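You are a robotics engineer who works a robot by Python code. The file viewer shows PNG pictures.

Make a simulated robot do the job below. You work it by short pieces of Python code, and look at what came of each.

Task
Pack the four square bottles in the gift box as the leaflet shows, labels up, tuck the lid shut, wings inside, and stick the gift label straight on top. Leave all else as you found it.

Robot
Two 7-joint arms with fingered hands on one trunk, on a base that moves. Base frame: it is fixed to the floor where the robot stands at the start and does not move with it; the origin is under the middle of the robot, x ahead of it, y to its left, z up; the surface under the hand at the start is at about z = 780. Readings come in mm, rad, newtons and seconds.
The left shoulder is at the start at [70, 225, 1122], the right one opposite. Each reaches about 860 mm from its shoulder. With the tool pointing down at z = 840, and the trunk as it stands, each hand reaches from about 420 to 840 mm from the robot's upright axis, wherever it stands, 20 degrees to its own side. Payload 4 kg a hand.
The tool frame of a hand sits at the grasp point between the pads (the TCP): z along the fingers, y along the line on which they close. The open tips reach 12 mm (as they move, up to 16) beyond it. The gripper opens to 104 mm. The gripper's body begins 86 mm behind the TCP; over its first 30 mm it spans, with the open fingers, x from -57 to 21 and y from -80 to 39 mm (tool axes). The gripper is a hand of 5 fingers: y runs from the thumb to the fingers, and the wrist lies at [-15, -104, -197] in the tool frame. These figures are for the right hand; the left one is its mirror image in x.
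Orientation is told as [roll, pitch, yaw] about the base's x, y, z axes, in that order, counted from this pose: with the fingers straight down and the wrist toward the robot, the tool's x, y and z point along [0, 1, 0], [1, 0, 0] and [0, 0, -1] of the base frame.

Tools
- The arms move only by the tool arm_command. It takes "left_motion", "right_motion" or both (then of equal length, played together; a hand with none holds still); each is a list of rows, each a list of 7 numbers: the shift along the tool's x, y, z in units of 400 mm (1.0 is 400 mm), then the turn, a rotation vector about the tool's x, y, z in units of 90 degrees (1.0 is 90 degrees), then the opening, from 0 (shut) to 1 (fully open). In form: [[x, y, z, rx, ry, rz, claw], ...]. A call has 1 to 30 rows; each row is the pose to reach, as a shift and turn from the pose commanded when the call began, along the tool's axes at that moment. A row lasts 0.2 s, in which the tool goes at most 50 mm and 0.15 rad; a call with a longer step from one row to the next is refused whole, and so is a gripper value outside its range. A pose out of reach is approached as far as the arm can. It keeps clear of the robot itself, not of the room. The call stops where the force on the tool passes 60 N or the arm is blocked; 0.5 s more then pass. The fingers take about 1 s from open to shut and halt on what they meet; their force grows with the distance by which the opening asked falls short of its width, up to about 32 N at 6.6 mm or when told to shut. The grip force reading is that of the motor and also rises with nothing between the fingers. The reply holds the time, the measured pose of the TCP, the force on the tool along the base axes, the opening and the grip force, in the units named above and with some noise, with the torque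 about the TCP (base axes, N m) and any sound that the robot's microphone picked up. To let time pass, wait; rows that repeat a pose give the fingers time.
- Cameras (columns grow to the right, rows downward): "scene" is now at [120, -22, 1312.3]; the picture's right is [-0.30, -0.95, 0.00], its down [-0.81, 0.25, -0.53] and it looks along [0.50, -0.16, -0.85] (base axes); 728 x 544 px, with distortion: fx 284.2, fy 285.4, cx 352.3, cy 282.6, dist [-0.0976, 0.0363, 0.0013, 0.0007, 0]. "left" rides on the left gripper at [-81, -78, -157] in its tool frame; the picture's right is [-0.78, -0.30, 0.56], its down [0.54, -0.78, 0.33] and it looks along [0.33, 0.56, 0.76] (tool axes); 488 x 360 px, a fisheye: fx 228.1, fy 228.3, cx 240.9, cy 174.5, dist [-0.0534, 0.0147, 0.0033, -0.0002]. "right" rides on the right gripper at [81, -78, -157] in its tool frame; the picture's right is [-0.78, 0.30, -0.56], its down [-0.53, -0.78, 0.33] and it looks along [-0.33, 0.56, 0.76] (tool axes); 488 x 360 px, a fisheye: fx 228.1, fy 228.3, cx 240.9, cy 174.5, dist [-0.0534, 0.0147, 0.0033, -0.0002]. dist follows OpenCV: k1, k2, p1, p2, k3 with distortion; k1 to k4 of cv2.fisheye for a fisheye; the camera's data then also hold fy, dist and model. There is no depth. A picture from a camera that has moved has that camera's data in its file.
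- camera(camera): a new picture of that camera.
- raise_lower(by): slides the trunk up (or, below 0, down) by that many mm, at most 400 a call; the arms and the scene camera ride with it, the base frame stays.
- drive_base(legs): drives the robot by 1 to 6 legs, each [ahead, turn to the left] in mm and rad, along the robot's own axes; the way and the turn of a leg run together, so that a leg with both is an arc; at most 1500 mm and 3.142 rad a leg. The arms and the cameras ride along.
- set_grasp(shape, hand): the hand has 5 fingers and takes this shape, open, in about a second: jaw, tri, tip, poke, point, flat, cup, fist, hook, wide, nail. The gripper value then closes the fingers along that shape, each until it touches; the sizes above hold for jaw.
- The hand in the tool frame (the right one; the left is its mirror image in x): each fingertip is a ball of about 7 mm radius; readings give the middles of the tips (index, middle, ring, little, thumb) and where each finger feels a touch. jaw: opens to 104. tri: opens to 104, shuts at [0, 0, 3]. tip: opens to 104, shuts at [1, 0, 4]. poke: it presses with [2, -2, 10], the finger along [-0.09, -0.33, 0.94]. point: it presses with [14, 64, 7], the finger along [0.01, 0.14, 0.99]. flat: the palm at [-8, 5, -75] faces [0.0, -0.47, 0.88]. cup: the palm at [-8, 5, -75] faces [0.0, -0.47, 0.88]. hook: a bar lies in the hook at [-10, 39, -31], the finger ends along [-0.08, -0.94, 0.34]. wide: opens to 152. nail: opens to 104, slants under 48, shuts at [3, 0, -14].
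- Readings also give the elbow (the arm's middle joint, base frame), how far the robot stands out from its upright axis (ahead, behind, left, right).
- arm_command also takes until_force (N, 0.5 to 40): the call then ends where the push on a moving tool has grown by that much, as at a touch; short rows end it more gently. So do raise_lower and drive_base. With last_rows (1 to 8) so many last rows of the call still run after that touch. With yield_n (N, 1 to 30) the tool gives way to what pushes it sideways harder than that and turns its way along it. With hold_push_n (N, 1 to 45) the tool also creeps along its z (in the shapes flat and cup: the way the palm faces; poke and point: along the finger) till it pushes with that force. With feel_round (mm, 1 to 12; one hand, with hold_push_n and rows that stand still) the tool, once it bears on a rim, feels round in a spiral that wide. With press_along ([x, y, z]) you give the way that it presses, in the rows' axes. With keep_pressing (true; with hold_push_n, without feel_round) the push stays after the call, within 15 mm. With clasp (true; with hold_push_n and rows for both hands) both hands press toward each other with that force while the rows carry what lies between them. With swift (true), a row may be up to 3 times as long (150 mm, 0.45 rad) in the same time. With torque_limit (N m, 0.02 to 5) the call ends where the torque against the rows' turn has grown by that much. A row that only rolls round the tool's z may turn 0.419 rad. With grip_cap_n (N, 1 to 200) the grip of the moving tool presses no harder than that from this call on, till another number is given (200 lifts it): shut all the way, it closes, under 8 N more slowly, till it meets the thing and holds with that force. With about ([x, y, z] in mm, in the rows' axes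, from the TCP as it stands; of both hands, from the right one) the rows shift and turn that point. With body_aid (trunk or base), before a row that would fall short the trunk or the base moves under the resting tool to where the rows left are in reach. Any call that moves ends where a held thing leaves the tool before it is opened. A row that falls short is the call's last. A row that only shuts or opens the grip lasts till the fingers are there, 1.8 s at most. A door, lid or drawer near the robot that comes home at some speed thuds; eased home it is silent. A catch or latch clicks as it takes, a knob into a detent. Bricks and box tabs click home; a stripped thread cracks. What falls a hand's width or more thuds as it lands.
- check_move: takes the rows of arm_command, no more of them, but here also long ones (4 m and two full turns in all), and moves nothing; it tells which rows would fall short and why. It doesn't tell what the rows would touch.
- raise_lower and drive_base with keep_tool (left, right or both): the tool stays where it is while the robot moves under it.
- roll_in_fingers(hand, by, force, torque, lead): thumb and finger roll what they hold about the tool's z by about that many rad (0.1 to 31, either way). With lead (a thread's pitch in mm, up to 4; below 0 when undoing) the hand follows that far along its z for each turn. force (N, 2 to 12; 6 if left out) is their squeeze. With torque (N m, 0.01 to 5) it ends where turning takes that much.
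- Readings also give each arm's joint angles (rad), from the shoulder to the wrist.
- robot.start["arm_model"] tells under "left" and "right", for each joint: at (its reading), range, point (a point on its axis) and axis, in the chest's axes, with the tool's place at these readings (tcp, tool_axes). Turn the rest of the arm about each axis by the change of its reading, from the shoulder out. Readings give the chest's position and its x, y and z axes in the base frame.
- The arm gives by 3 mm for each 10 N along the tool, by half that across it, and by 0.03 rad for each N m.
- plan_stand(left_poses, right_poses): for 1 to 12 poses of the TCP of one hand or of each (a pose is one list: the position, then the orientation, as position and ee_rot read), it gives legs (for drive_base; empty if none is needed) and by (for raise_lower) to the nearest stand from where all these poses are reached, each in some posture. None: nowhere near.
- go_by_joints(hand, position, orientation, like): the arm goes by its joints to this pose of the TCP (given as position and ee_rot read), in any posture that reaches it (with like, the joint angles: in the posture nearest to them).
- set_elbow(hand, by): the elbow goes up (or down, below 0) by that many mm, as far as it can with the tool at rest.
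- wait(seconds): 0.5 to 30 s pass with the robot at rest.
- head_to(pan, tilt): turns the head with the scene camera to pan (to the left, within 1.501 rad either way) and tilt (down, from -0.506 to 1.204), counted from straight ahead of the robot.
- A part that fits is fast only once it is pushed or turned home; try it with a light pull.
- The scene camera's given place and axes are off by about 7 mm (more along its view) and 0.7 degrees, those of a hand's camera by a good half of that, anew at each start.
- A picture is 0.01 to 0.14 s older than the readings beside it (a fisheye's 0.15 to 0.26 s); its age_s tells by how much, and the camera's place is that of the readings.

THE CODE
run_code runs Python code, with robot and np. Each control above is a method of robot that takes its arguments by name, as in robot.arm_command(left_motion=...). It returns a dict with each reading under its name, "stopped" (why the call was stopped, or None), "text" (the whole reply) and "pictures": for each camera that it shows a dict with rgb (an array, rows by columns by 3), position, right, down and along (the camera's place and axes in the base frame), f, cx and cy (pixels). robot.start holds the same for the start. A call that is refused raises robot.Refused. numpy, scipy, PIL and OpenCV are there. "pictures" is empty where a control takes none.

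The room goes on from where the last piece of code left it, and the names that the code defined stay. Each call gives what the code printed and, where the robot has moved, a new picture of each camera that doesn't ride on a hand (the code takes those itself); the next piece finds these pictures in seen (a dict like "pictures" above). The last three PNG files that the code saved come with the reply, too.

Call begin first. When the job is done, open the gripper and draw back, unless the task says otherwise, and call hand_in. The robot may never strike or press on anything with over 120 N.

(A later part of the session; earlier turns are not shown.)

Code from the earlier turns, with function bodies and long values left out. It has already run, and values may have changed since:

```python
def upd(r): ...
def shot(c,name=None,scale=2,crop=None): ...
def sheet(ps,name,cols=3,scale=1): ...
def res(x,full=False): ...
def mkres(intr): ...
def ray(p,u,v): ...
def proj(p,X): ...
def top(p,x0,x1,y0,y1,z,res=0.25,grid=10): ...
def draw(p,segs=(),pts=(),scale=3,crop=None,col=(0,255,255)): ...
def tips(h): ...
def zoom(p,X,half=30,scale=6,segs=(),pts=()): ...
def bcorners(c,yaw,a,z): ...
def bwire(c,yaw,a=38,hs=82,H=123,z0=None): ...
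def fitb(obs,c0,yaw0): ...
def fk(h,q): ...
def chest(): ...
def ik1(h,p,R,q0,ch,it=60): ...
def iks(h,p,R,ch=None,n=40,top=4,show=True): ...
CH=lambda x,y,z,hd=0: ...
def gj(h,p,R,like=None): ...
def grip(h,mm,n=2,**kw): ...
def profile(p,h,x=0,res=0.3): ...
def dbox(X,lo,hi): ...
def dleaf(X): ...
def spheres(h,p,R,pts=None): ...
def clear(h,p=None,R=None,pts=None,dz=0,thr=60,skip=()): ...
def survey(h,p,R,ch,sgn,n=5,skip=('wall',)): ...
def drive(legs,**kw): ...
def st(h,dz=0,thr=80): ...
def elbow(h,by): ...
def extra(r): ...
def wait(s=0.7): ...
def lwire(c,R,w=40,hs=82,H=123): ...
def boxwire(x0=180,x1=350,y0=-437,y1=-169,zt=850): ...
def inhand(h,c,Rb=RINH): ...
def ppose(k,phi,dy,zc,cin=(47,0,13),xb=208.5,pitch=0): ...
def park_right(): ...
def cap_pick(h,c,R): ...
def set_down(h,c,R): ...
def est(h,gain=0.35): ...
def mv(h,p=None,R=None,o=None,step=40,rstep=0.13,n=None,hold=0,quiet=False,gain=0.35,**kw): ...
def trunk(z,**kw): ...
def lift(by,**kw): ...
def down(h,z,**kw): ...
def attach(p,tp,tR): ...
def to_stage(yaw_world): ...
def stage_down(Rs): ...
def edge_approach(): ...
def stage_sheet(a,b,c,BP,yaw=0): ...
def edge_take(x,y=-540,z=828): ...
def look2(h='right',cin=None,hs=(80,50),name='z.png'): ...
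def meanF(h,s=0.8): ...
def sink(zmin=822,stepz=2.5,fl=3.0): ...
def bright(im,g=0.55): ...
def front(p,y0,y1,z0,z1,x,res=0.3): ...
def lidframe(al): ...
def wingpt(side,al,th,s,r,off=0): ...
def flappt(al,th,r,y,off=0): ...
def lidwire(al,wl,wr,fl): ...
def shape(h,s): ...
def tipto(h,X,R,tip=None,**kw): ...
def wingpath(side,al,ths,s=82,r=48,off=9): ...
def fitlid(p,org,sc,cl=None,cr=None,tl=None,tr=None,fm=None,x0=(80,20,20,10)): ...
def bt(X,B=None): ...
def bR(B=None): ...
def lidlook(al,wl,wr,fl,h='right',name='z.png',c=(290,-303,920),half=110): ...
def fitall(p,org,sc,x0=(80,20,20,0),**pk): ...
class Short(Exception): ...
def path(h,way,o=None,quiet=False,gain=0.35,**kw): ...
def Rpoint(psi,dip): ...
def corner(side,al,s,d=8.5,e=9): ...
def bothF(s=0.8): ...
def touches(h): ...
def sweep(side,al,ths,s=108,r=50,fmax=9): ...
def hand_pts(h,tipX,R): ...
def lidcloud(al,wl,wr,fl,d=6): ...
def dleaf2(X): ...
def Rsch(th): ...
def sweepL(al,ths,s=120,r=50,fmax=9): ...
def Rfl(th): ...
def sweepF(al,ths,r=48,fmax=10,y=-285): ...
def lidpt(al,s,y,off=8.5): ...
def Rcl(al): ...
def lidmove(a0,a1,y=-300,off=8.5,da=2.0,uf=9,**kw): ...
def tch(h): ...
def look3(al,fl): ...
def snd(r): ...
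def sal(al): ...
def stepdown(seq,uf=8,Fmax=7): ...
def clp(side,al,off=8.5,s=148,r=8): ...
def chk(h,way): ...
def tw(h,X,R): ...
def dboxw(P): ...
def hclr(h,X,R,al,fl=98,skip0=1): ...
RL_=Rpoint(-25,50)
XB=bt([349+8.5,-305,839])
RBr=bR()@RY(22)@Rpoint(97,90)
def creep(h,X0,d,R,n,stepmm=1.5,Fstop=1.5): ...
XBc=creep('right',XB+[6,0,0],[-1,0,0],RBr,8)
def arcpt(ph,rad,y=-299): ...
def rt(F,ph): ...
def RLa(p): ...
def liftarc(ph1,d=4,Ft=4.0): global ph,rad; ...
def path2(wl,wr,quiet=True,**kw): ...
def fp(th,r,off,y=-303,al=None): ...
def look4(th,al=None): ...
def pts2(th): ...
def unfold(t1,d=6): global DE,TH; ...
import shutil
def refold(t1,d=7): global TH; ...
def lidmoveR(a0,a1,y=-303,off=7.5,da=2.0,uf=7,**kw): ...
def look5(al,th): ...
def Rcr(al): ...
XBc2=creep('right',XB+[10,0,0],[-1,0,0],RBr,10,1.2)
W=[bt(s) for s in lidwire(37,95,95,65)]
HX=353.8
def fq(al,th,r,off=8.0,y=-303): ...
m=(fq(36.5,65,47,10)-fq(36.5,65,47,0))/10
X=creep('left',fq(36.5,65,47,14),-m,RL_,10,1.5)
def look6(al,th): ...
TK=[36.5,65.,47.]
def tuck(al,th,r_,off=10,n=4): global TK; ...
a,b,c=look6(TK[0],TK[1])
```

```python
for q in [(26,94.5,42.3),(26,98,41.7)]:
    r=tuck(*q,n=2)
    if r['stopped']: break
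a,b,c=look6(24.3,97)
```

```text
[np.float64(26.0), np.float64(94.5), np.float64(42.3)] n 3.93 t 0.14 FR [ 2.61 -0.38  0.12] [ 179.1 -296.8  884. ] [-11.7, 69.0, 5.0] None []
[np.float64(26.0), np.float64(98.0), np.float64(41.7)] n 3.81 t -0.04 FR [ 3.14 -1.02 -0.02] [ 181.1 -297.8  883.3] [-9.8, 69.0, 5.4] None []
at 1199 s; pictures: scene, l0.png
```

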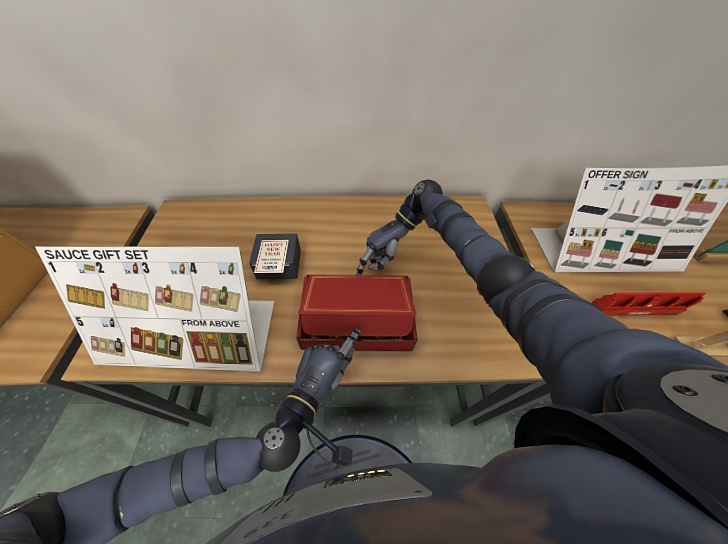

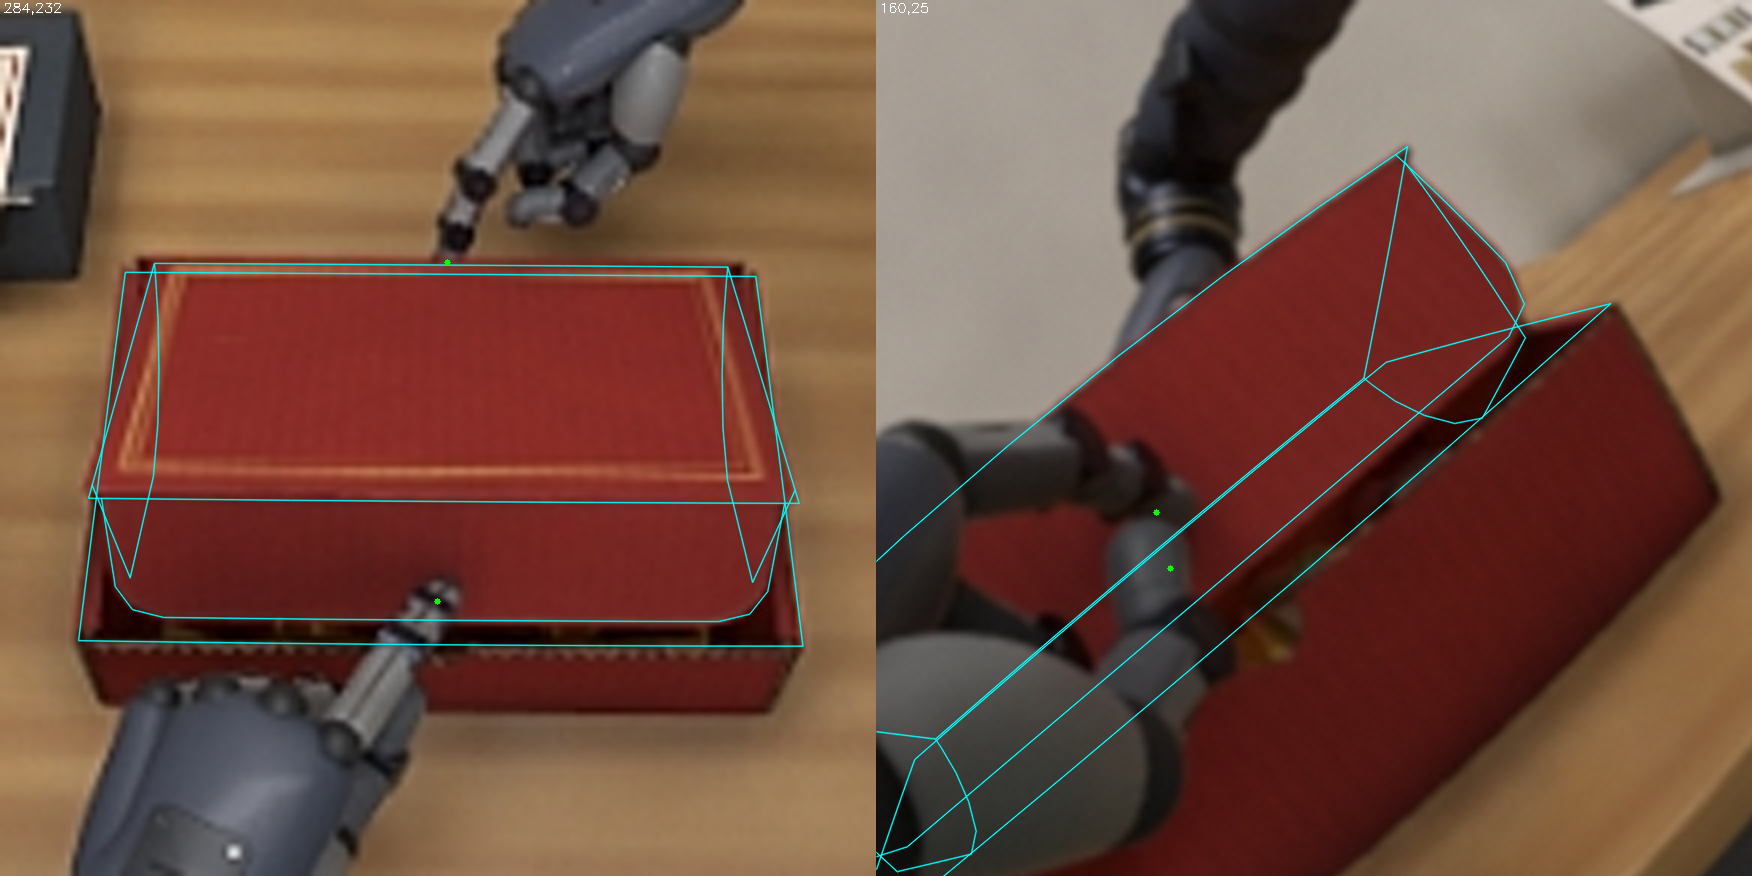

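```python
for q in [(24,99.5,41.7),(22.5,100,41.7),(21,100,41.7),(19.5,99.5,41.7)]:
    r=tuck(*q,n=2)
    if r['stopped']: break
a,b,c=look6(TK[0]-1.7,TK[1]-1)
```

```text
[np.float64(24.0), np.float64(99.5), np.float64(41.7)] n 4.05 t 0.01 FR [ 2.52 -0.61 -0.44] [ 182.3 -297.6  876. ] [-10.9, 69.0, 4.5] None []
[np.float64(22.5), np.float64(100.0), np.float64(41.7)] n 2.9 t -0.58 FR [ 2.6  -0.82  0.02] [ 181.  -298.7  871.9] [-9.7, 68.7, 4.8] None []
[np.float64(21.0), np.float64(100.0), np.float64(41.7)] n 2.78 t -0.68 FR [ 2.27 -0.6  -0.15] [ 181.8 -298.   866.3] [-10.1, 68.2, 5.0] None []
[np.float64(19.5), np.float64(99.5), np.float64(41.7)] n 2.87 t -0.75 FR [ 2.75 -1.37  0.14] [ 178.8 -299.4  862.5] [-9.4, 69.1, 5.0] None []
at 1205 s; pictures: scene, l0.png
```

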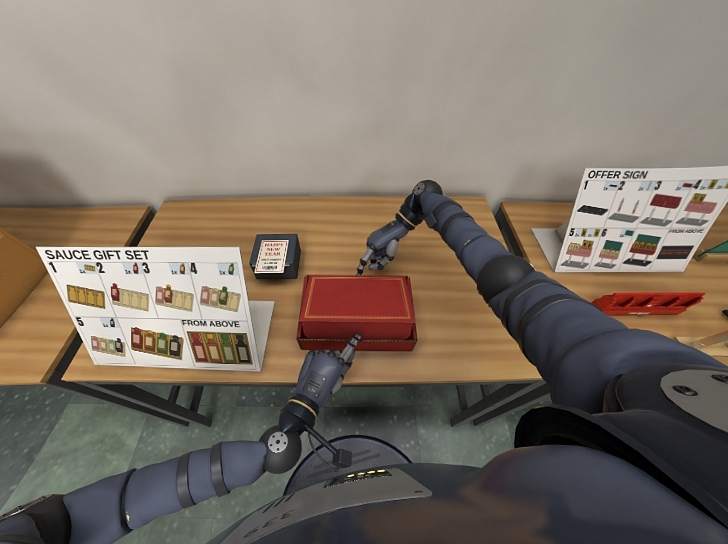

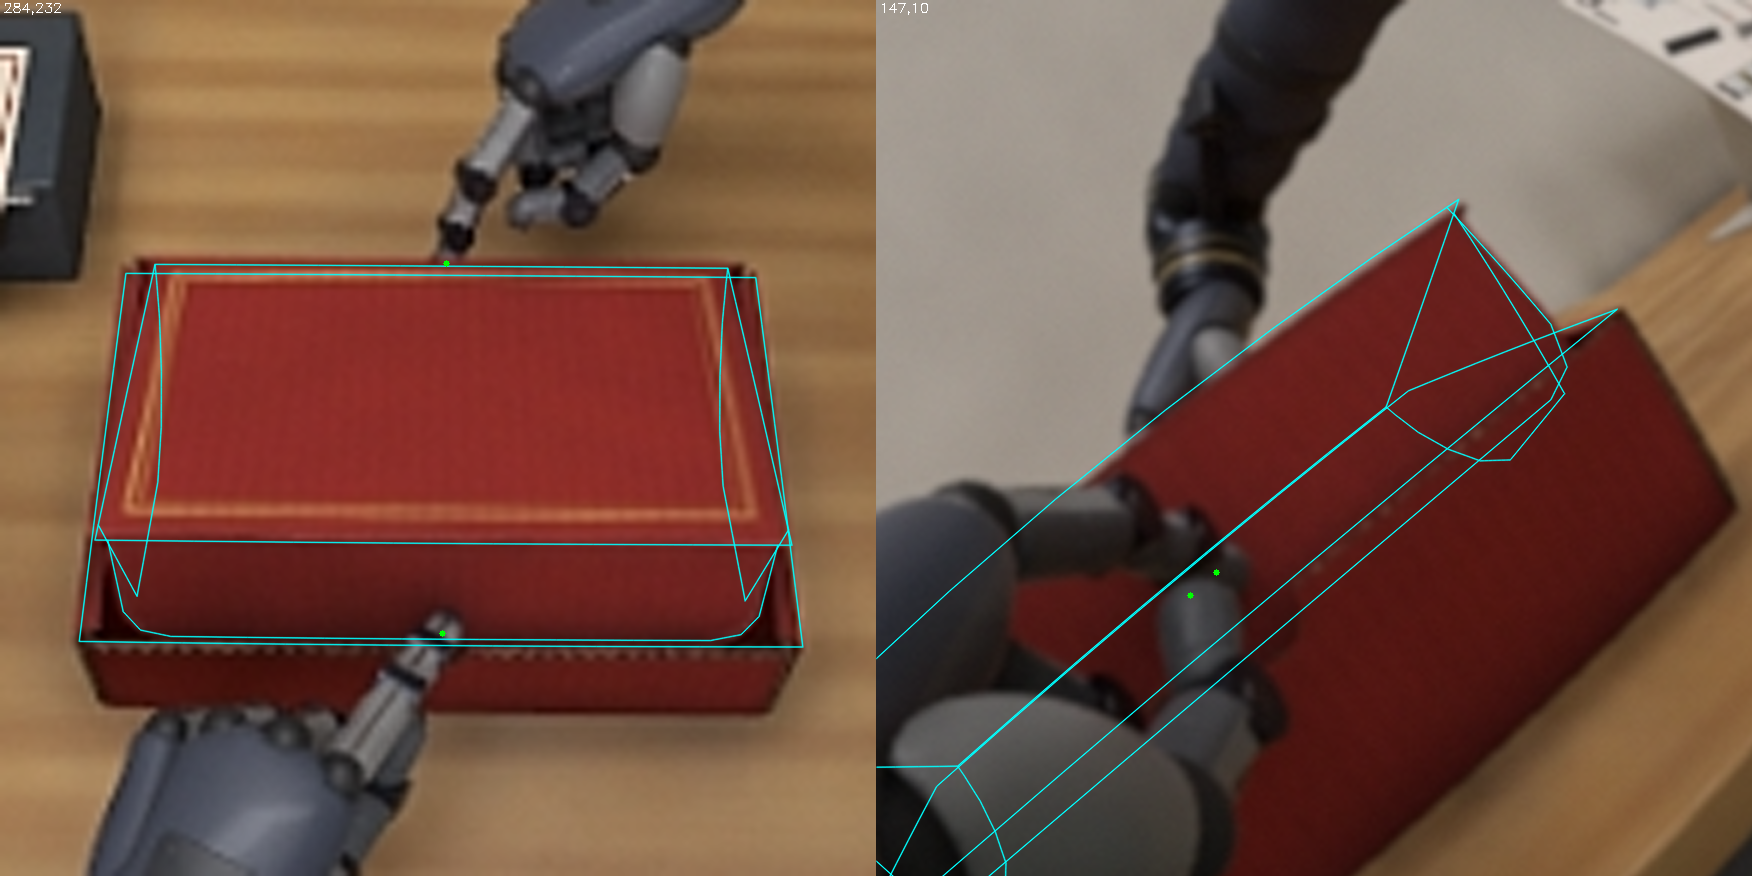

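```python
for q in [(18,98.5,41.7),(16.8,97.5,41.7)]:
    r=tuck(*q,n=2)
X=tips('left')[0]; p0,_=est('left')
for d in (2,4,7,14):
    r=mv('left',p0+[-d,0,0],RL_,quiet=True); print(d,bothF(0.5),tch('left')[0],snd(r))
bothF(2)
a,b,c=look6(15,96)
```

```text
[np.float64(18.0), np.float64(98.5), np.float64(41.7)] n 2.49 t -0.58 FR [ 2.43 -0.51 -0.14] [ 177.1 -299.2  856.9] [-11.3, 67.8, 5.3] None []
[np.float64(16.8), np.float64(97.5), np.float64(41.7)] n 3.34 t -0.3 FR [ 2.78  0.3  -0.46] [ 178.1 -299.2  854.8] [-10.4, 70.0, 4.2] None []
2 (array([-1.94, -0.07,  0.69]), array([ 2.47, -0.48, -0.65])) [-9.4, 68.5, 5.2] []
4 (array([ 0.23,  0.31, -0.22]), array([ 1.6 ,  0.15, -0.26])) None []
7 (array([-0.13,  0.03,  0.04]), array([2.11, 0.65, 0.11])) None []
14 (array([-0.24, -0.14, -0.23]), array([1.78, 0.42, 0.01])) None []
at 1215 s; pictures: scene, l0.png
```

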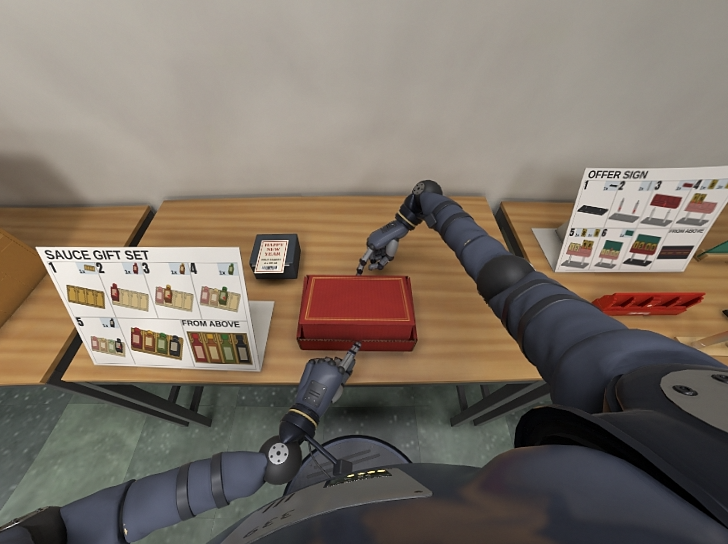

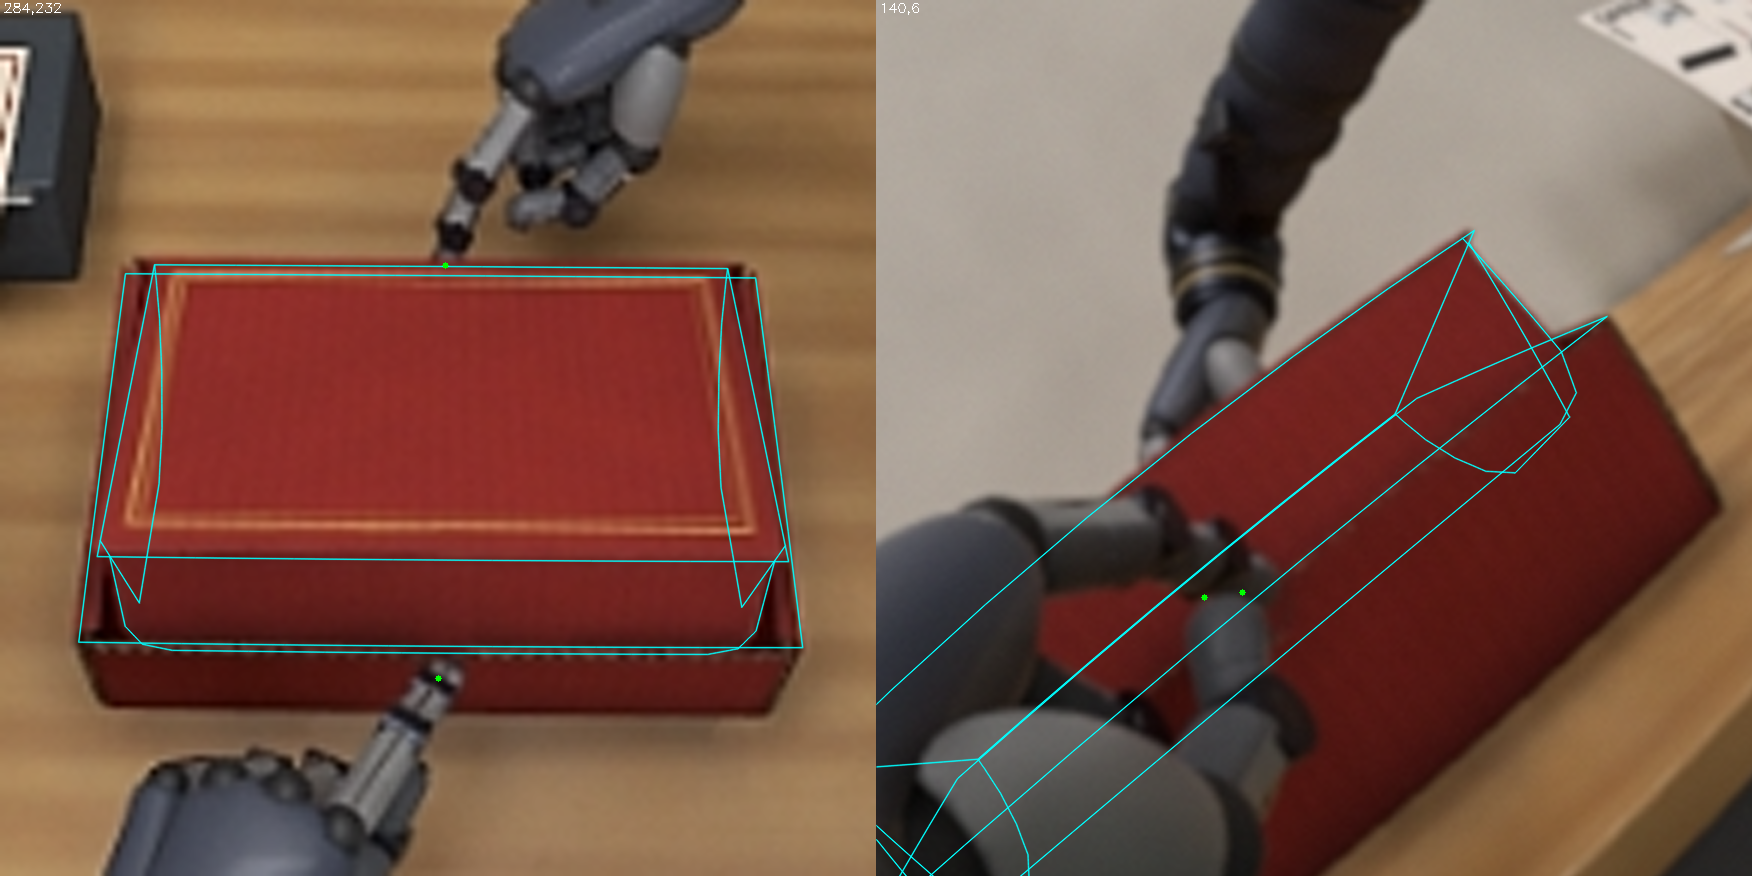

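```python
RP=Rpoint(-25,78)
mv('left',*tw('left',[160,-295,925],RL_),quiet=True)
mv('left',*tw('left',[212,-298,925],RP),quiet=True); st('left')
def pressL(seq,uf=8,Fmax=7,s=140):
    for a0,a1 in zip(seq[:-1],seq[1:]):
        n=max(1,int(np.ceil(abs(a1-a0)/1.0)))
        r=path('left',[tw('left',lidpt(al,s,-303),RP) for al in np.linspace(a0,a1,n+1)[1:]],quiet=True,until_force=uf)
        s1=snd(r); r2=upd(robot.wait(seconds=0.8)); F=np.array(r2['left_mean force'])
        print(a1,r['stopped'],s1,snd(r2),F,r2['right_mean force'],tips('left')[0].round(1),tch('left')[0])
        if r['stopped'] or F[2]>Fmax: break
    return a1
al=pressL([22,16,12,8,5,3,1,0])
a,b,c=look6(0,86)
```

```text
q [0.756, 0.449, -1.463, 2.232, 0.124, -1.279, 0.988] elbow [-29.2, 115.4, 1031.1] chest z 1250.9 {'box': ('fing', 56)}
16 None [] [] [0.79 0.47 0.88] [1.53, -0.11, -0.7] [ 219.7 -298.4  893.4] [-15.5, 59.8, 5.2]
12 None [] [] [ 0.9  -0.04  1.6 ] [1.43, -0.21, -0.47] [ 216.9 -298.6  883.3] [-14.1, 61.4, 5.0]
8 None [] [] [ 0.43 -0.36  1.64] [1.83, -0.08, 0.43] [ 213.  -296.1  876.9] [-13.4, 60.2, 5.3]
5 None [] [] [0.38 0.02 1.61] [1.38, 0.11, 0.39] [ 213.  -297.8  868.6] [-13.9, 60.7, 4.1]
3 None [] [] [0.43 0.18 1.26] [1.12, -0.71, -0.36] [ 210.1 -298.5  863.3] [-14.0, 61.4, 6.3]
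1 None [] [] [-0.1   0.11  1.03] [1.71, -0.99, -0.11] [ 212.2 -299.8  857.9] [-14.3, 61.9, 5.0]
0 None [] [] [0.43 0.35 0.89] [1.72, -0.86, -0.29] [ 211.  -299.4  856. ] [-14.2, 61.7, 5.8]
at 1231 s; pictures: scene, l0.png
```

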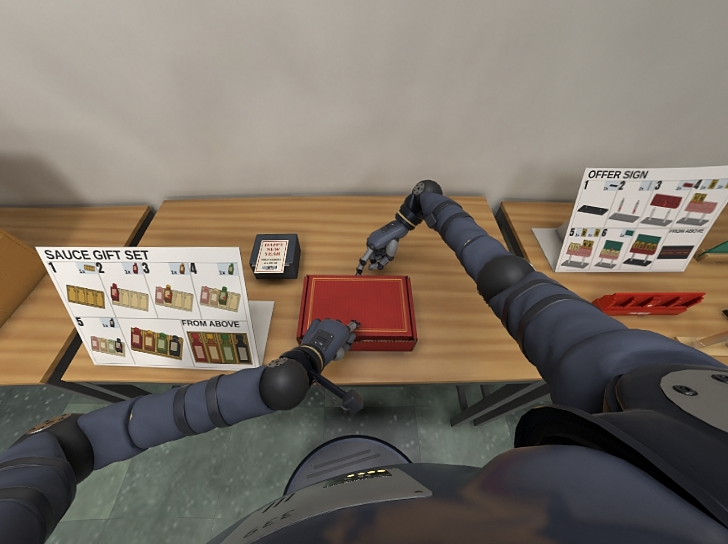

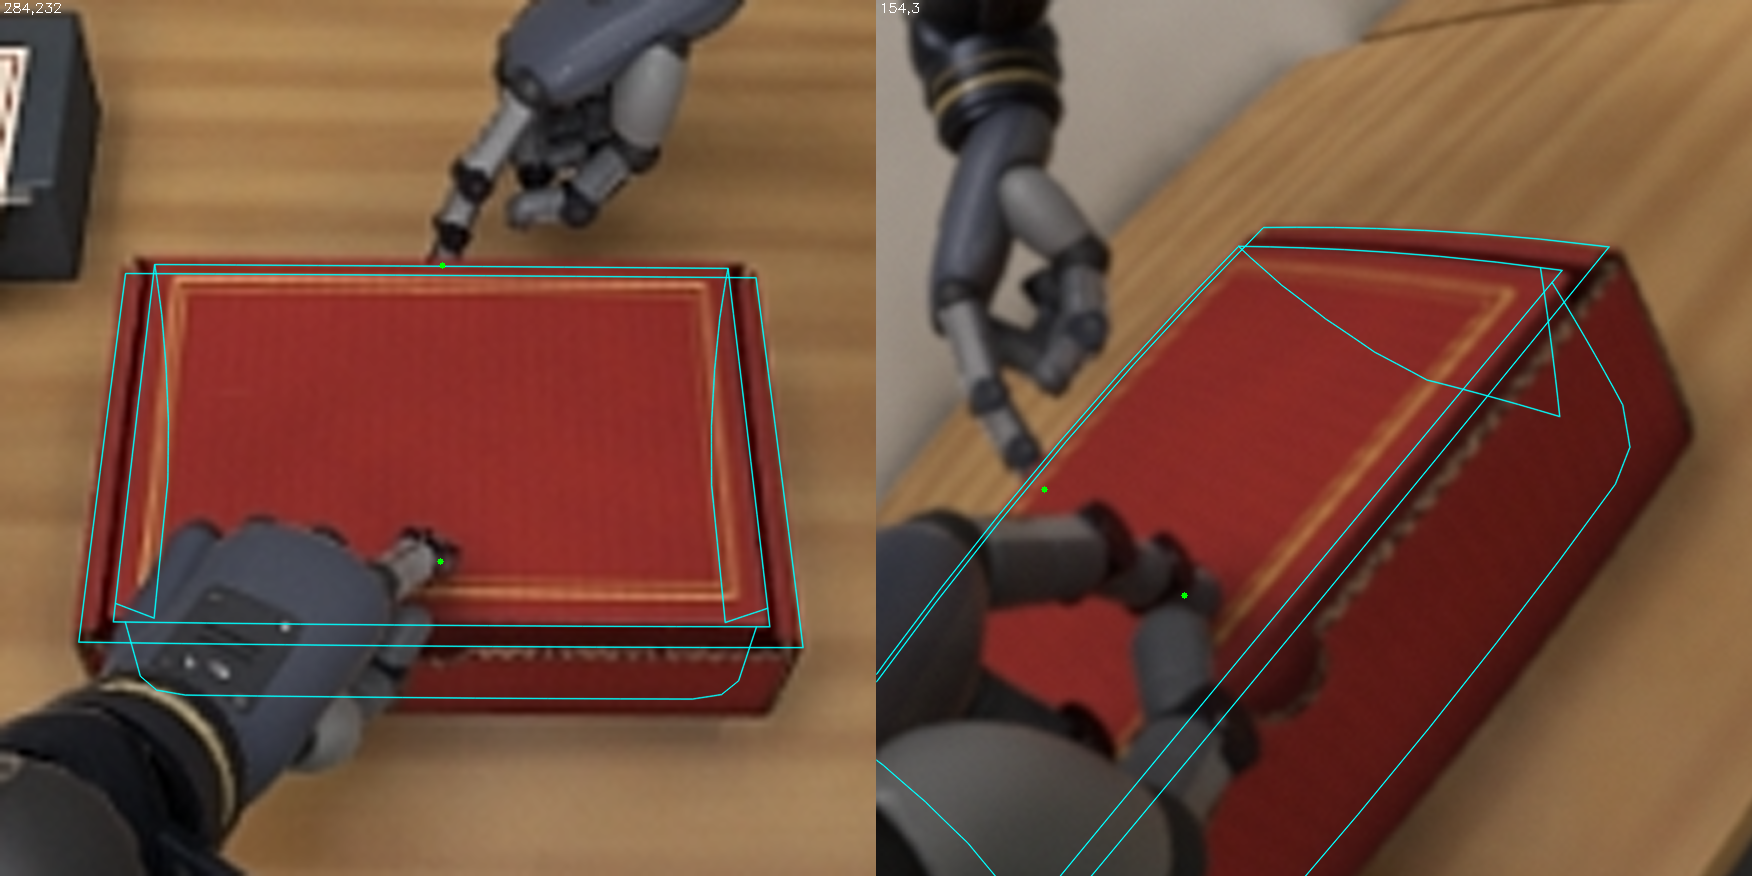

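```python
al=pressL([0,-1,0,1,2,4,10],Fmax=20)
mv('left',*tw('left',[200,-298,900],RP),quiet=True)
mv('left',*tw('left',[155,-298,885],RL_),quiet=True)
bothF(2)
a,b,c=look6(0,86); shutil.copy('l0.png','l1.png')
mv('left',*tw('left',[160,-303,828],Rpoint(-25,56)),quiet=True,step=10,until_force=4); st('left')
XFw=creep('left',[164,-303,828],[1,0,0],Rpoint(-25,56),10,1.2)
a,b,c=look6(0,86)
```

```text
-1 None [] [] [ 0.09 -0.13  0.83] [1.51, 0.56, 0.19] [ 209.7 -299.6  855.2] [-13.9, 61.2, 5.8]
0 None [] [] [-0.19 -0.36  0.  ] [1.09, 0.67, 0.01] [ 211.4 -298.9  855.5] None
1 None [] [] [ 0.18 -0.11  0.13] [1.04, 0.12, -0.05] [ 211.3 -299.3  858.7] None
2 None [] [] [0.07 0.3  0.17] [1.16, 0.02, -0.04] [ 213.  -300.6  861.1] None
4 None [] [] [-0.24 -0.04  0.18] [1.59, 0.12, 0.05] [ 212.4 -298.6  866.8] None
10 None [] [] [ 0.26 -0.14  0.15] [1.02, -0.21, -0.54] [ 215.1 -298.8  879.9] None
  q [0.297, 0.555, -1.555, 1.925, -0.981, -0.785, 1.504] elbow [-160.6, 111.7, 971.9] chest z 1250.0 {'table': ('thumb', -5), 'box': ('fing3', 21)}
left contact [ 168.8 -303.   828. ] [ 166.7 -301.7  825.8] [[-11.1, 69.7, 5.7], None, None, None, None] [-1.3  -0.26  0.41]
at 1253 s; pictures: scene, l1.png, l0.png
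```

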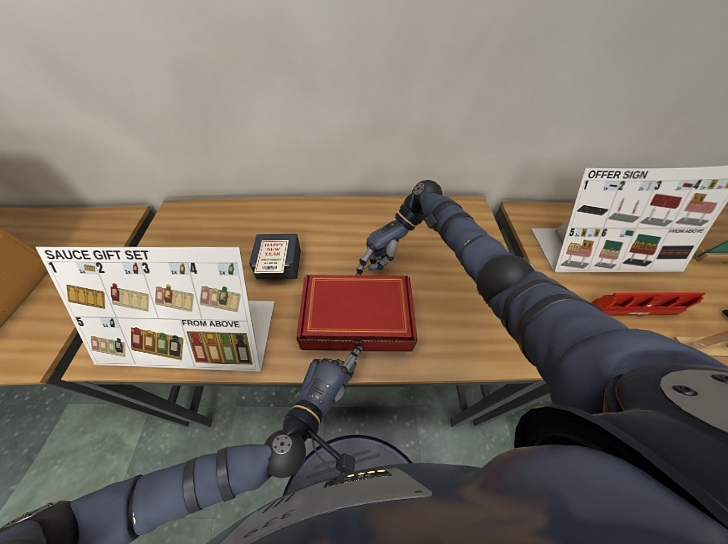

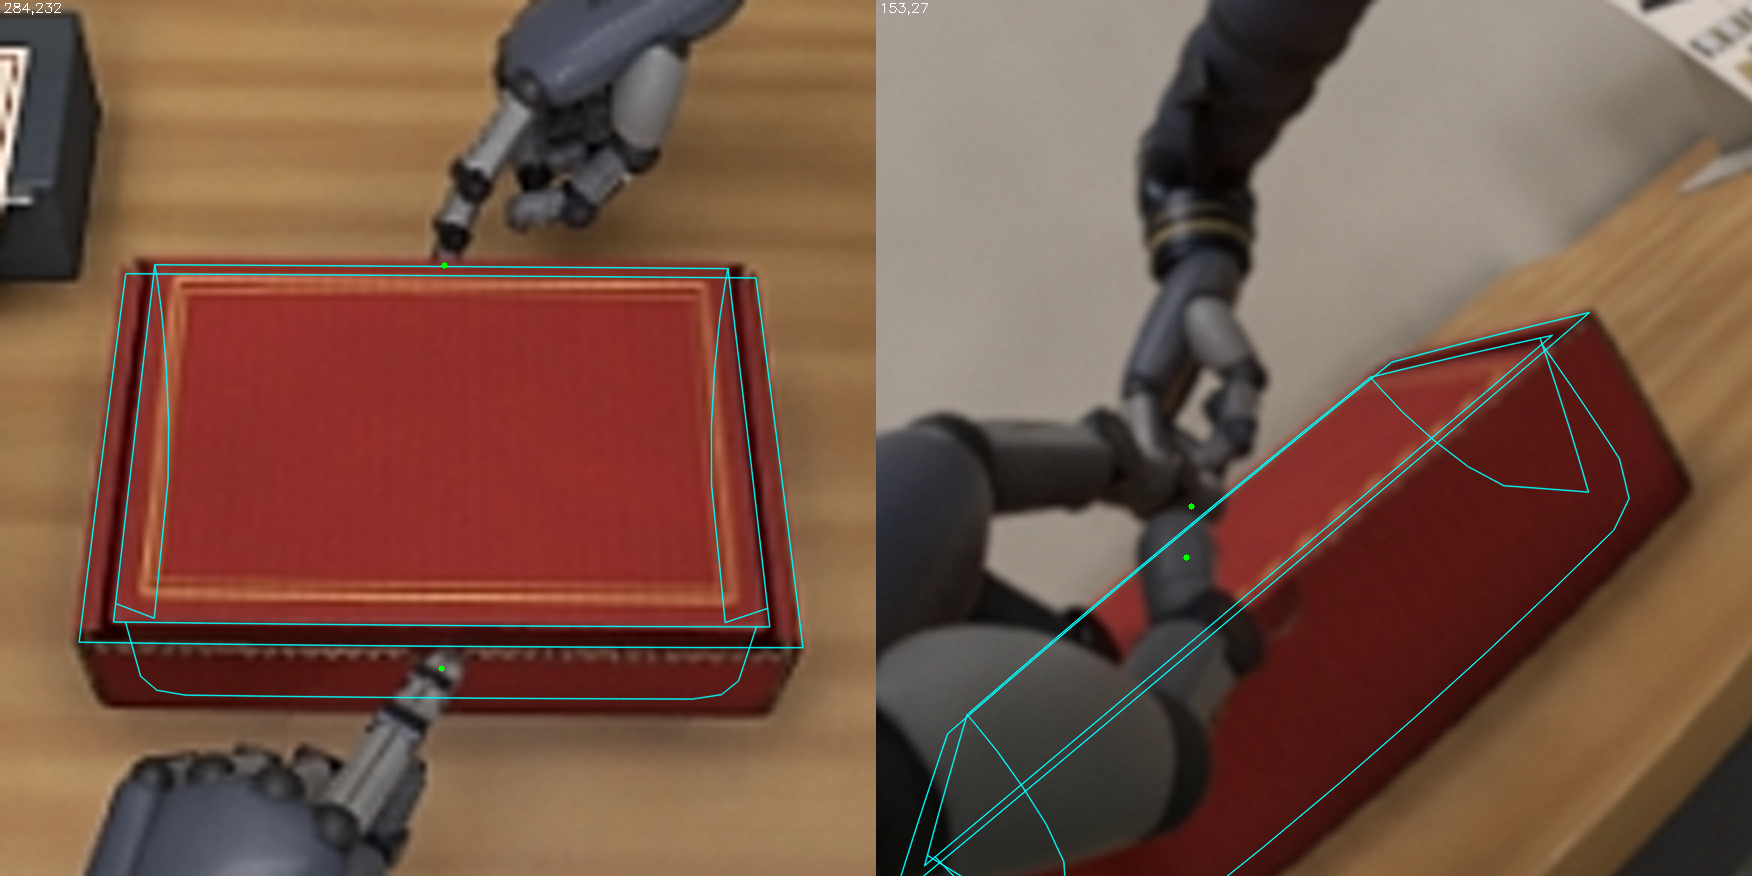

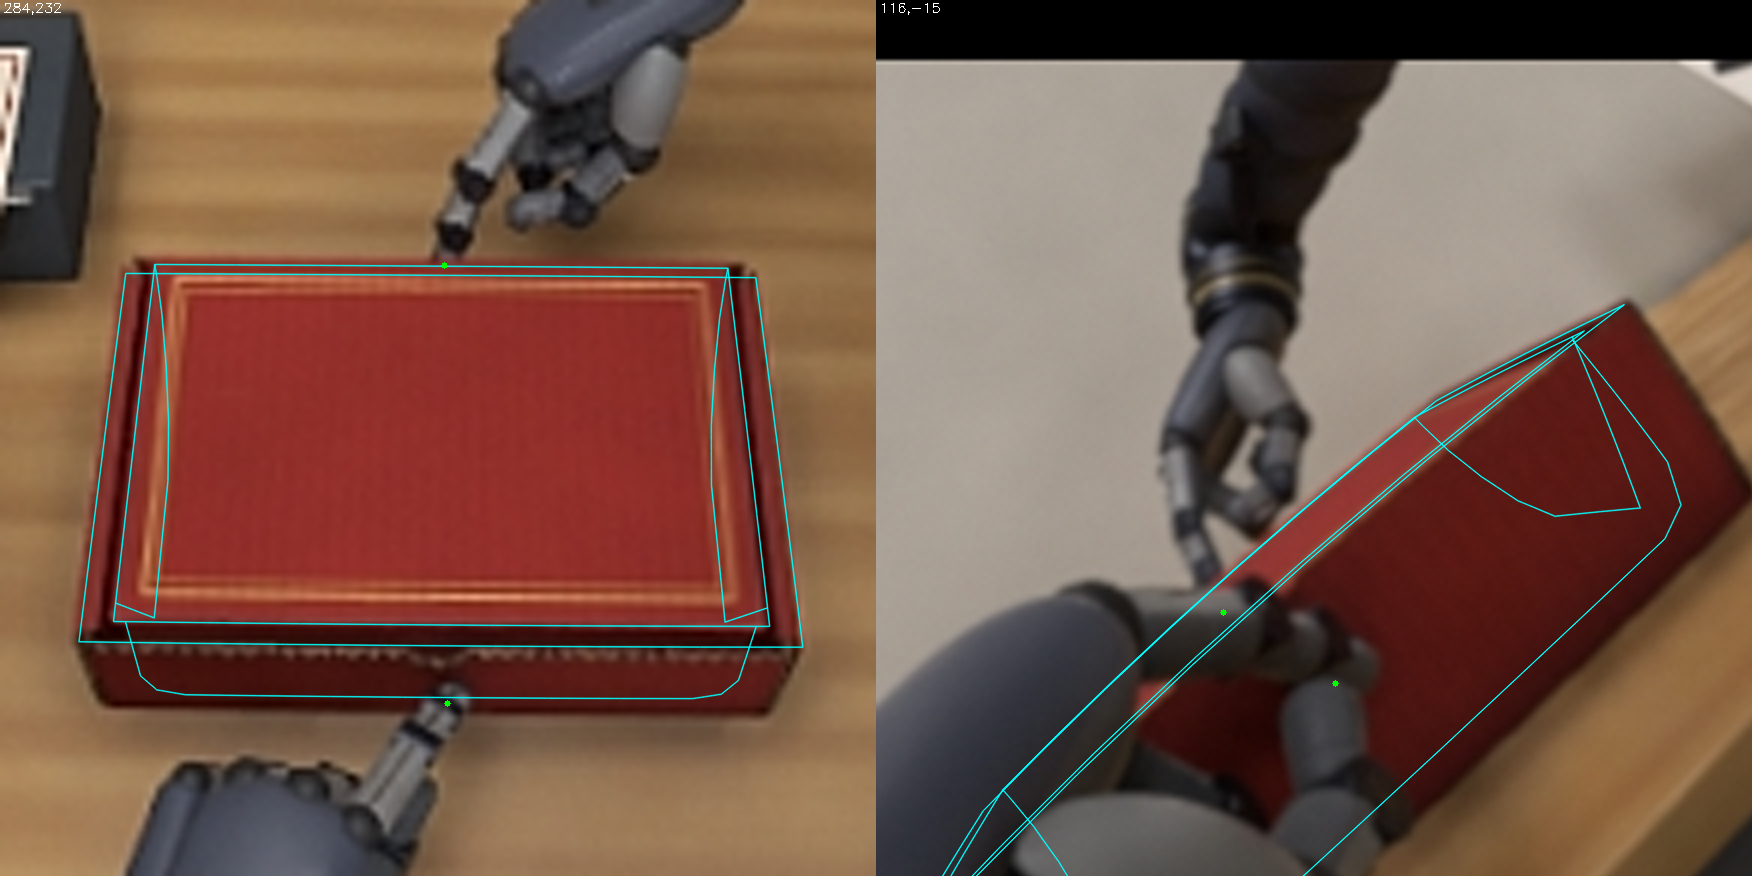

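```python
for d in np.arange(1,10):
    r=mv('right',*tw('right',XBc2-[d,0,0],RBr),quiet=True,until_force=6)
    FL,FR=bothF(0.8); print(d,FL,FR,tips('right')[0].round(1),tips('left')[0].round(1),r['stopped'],snd(r))
    if r['stopped'] or FR[0]>8.5: break
a,b,c=look6(0,90)
sheet([zoom(c,bt([345,-430,830]),55,8),zoom(c,bt([185,-430,830]),55,8)],'l2.png',2)
```

```text
1 [-1.65  0.47 -0.02] [ 2.74  0.15 -0.15] [ 360.9 -304.8  837.8] [ 167.7 -299.7  822.9] None []
2 [-2.59  0.9  -0.88] [ 5.49 -1.3   1.27] [ 361.1 -303.2  838. ] [ 168.2 -302.7  824.7] None []
3 [-3.79  0.19 -1.07] [6.28 0.04 0.24] [ 359.3 -304.9  838.3] [ 166.3 -302.5  825.6] None []
4 [-4.6   0.77 -1.33] [6.88 0.67 0.08] [ 357.7 -304.1  840.2] [ 167.4 -302.9  825.3] None []
5 [-4.86  1.11 -1.56] [7.28 1.34 0.62] [ 357.  -304.7  838.3] [ 167.9 -302.8  825.6] None []
6 [-4.99  0.68 -1.19] [7.6  0.52 1.9 ] [ 356.1 -303.4  838.6] [ 167.4 -303.1  825.8] None []
7 [-4.86  0.44 -1.13] [7.34 0.85 1.68] [ 355.8 -304.9  838.1] [ 167.  -302.9  825.8] None []
8 [-4.66  0.72 -1.19] [8.37 0.47 1.64] [ 355.8 -304.2  837.4] [ 166.  -303.4  824.7] None []
9 [-6.96  0.94 -1.41] [10.47  0.23  1.7 ] [ 354.  -305.   837.2] [ 165.4 -304.   825.6] None []
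at 1266 s; pictures: scene, l0.png, l2.png
```

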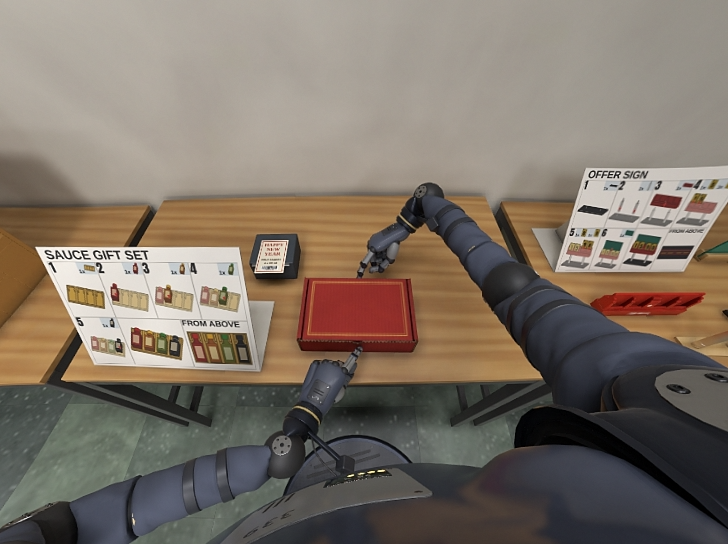

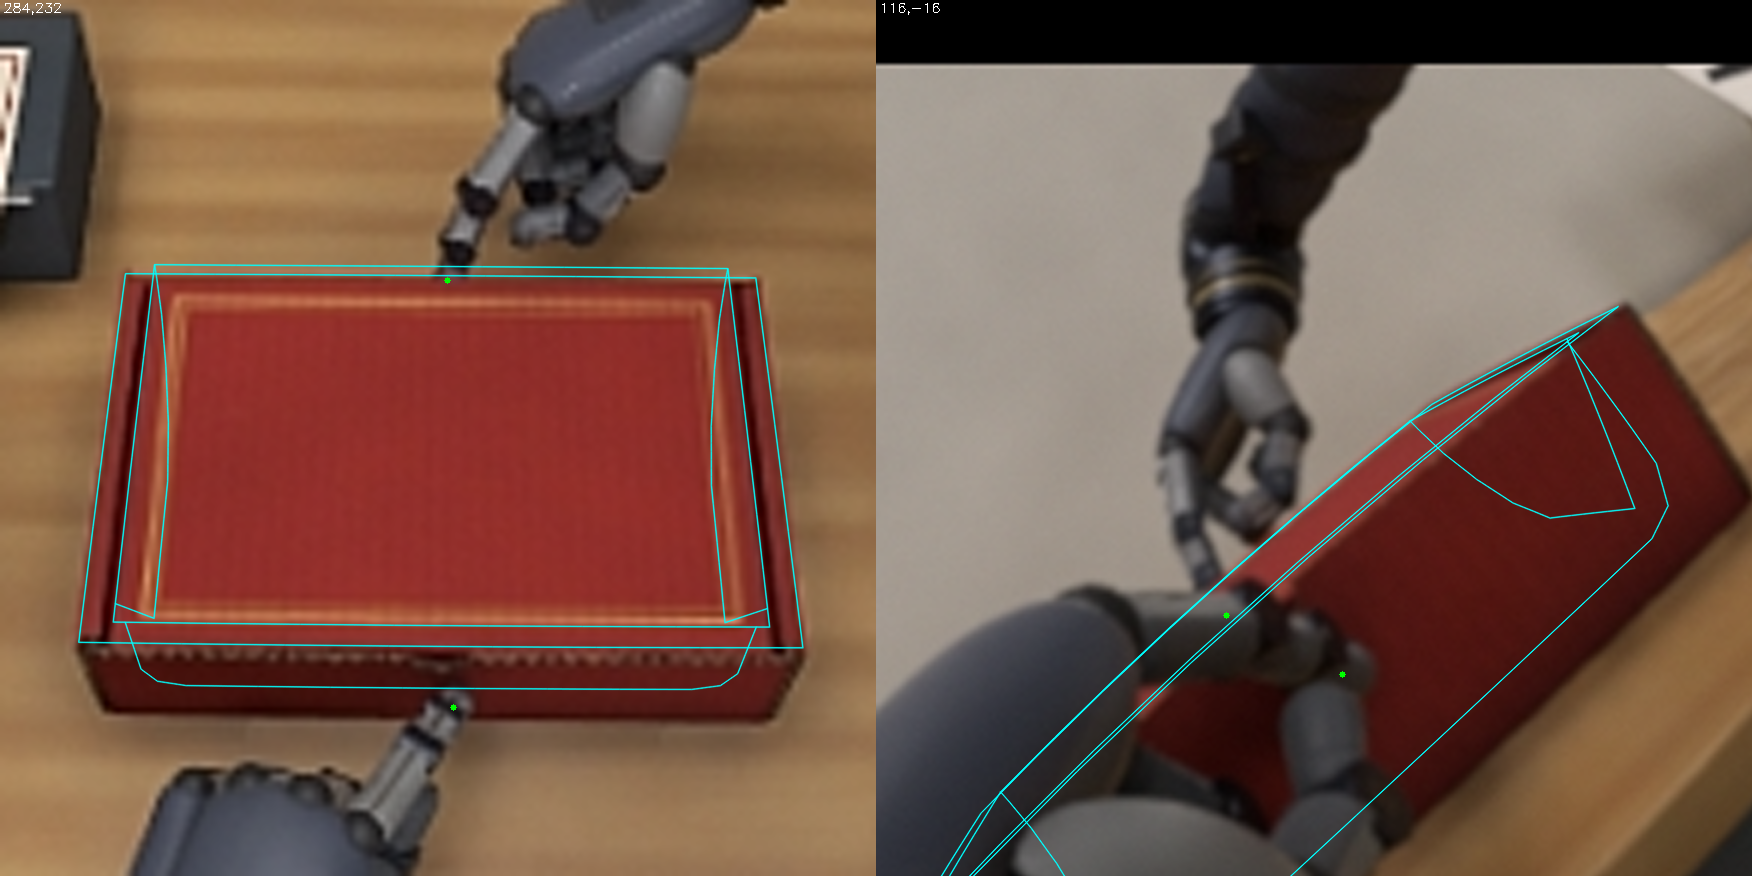

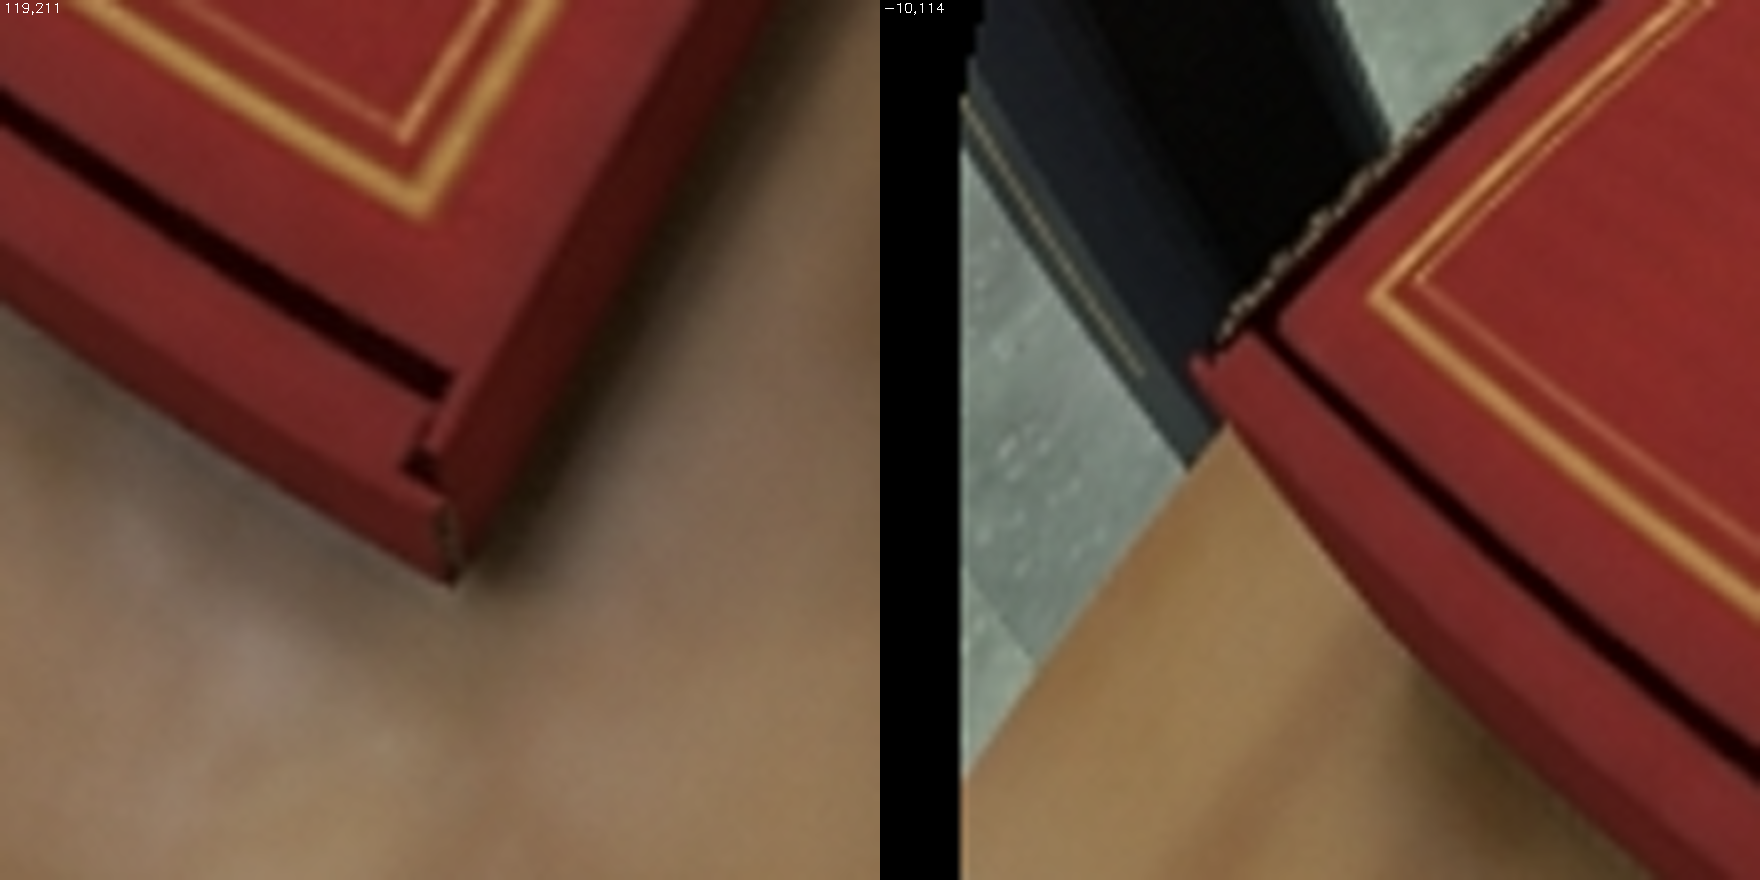

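```python
for d in [8,7,6,5,4,2,-4]:
    r=mv('right',*tw('right',XBc2-[d,0,0],RBr),quiet=True)
    FL,FR=bothF(0.6); print(d,FL,FR,tips('right')[0].round(1),tch('right')[0],snd(r))
mv('left',*tw('left',[152,-303,830],Rpoint(-25,56)),quiet=True)
mv('left',*tw('left',[140,-295,890],RL_),quiet=True)
bothF(5)
HX=349
a,b,c=look6(0,90)
sheet([zoom(c,bt([345,-430,830]),55,8),zoom(c,bt([185,-430,830]),55,8)],'l2.png',2)
```

```text
8 [-6.6   0.19 -1.3 ] [10.46  0.5   1.9 ] [ 353.1 -306.4  837.9] [19.0, 68.4, 4.7] []
7 [-5.93  0.47 -1.01] [9.24 0.14 1.95] [ 351.8 -306.2  840.2] [18.7, 67.8, 5.5] []
6 [-6.68  0.66 -0.89] [ 6.77 -0.7   2.48] [ 351.9 -302.8  839.8] [18.7, 68.5, 5.1] []
5 [-5.61  0.14 -1.5 ] [ 4.1  -0.49  2.07] [ 353.  -305.2  837.2] [18.7, 67.7, 4.9] []
4 [-5.5   0.08 -2.13] [2.45 0.   1.27] [ 354.3 -305.   835.4] [18.1, 68.1, 6.2] []
2 [-3.   -0.38 -0.65] [-0.04  0.29  0.1 ] [ 357.6 -304.6  834.9] None []
-4 [-0.76 -0.09 -0.04] [0.01 0.09 0.16] [ 361.5 -304.8  836.5] None []
at 1282 s; pictures: scene, l0.png, l2.png
```

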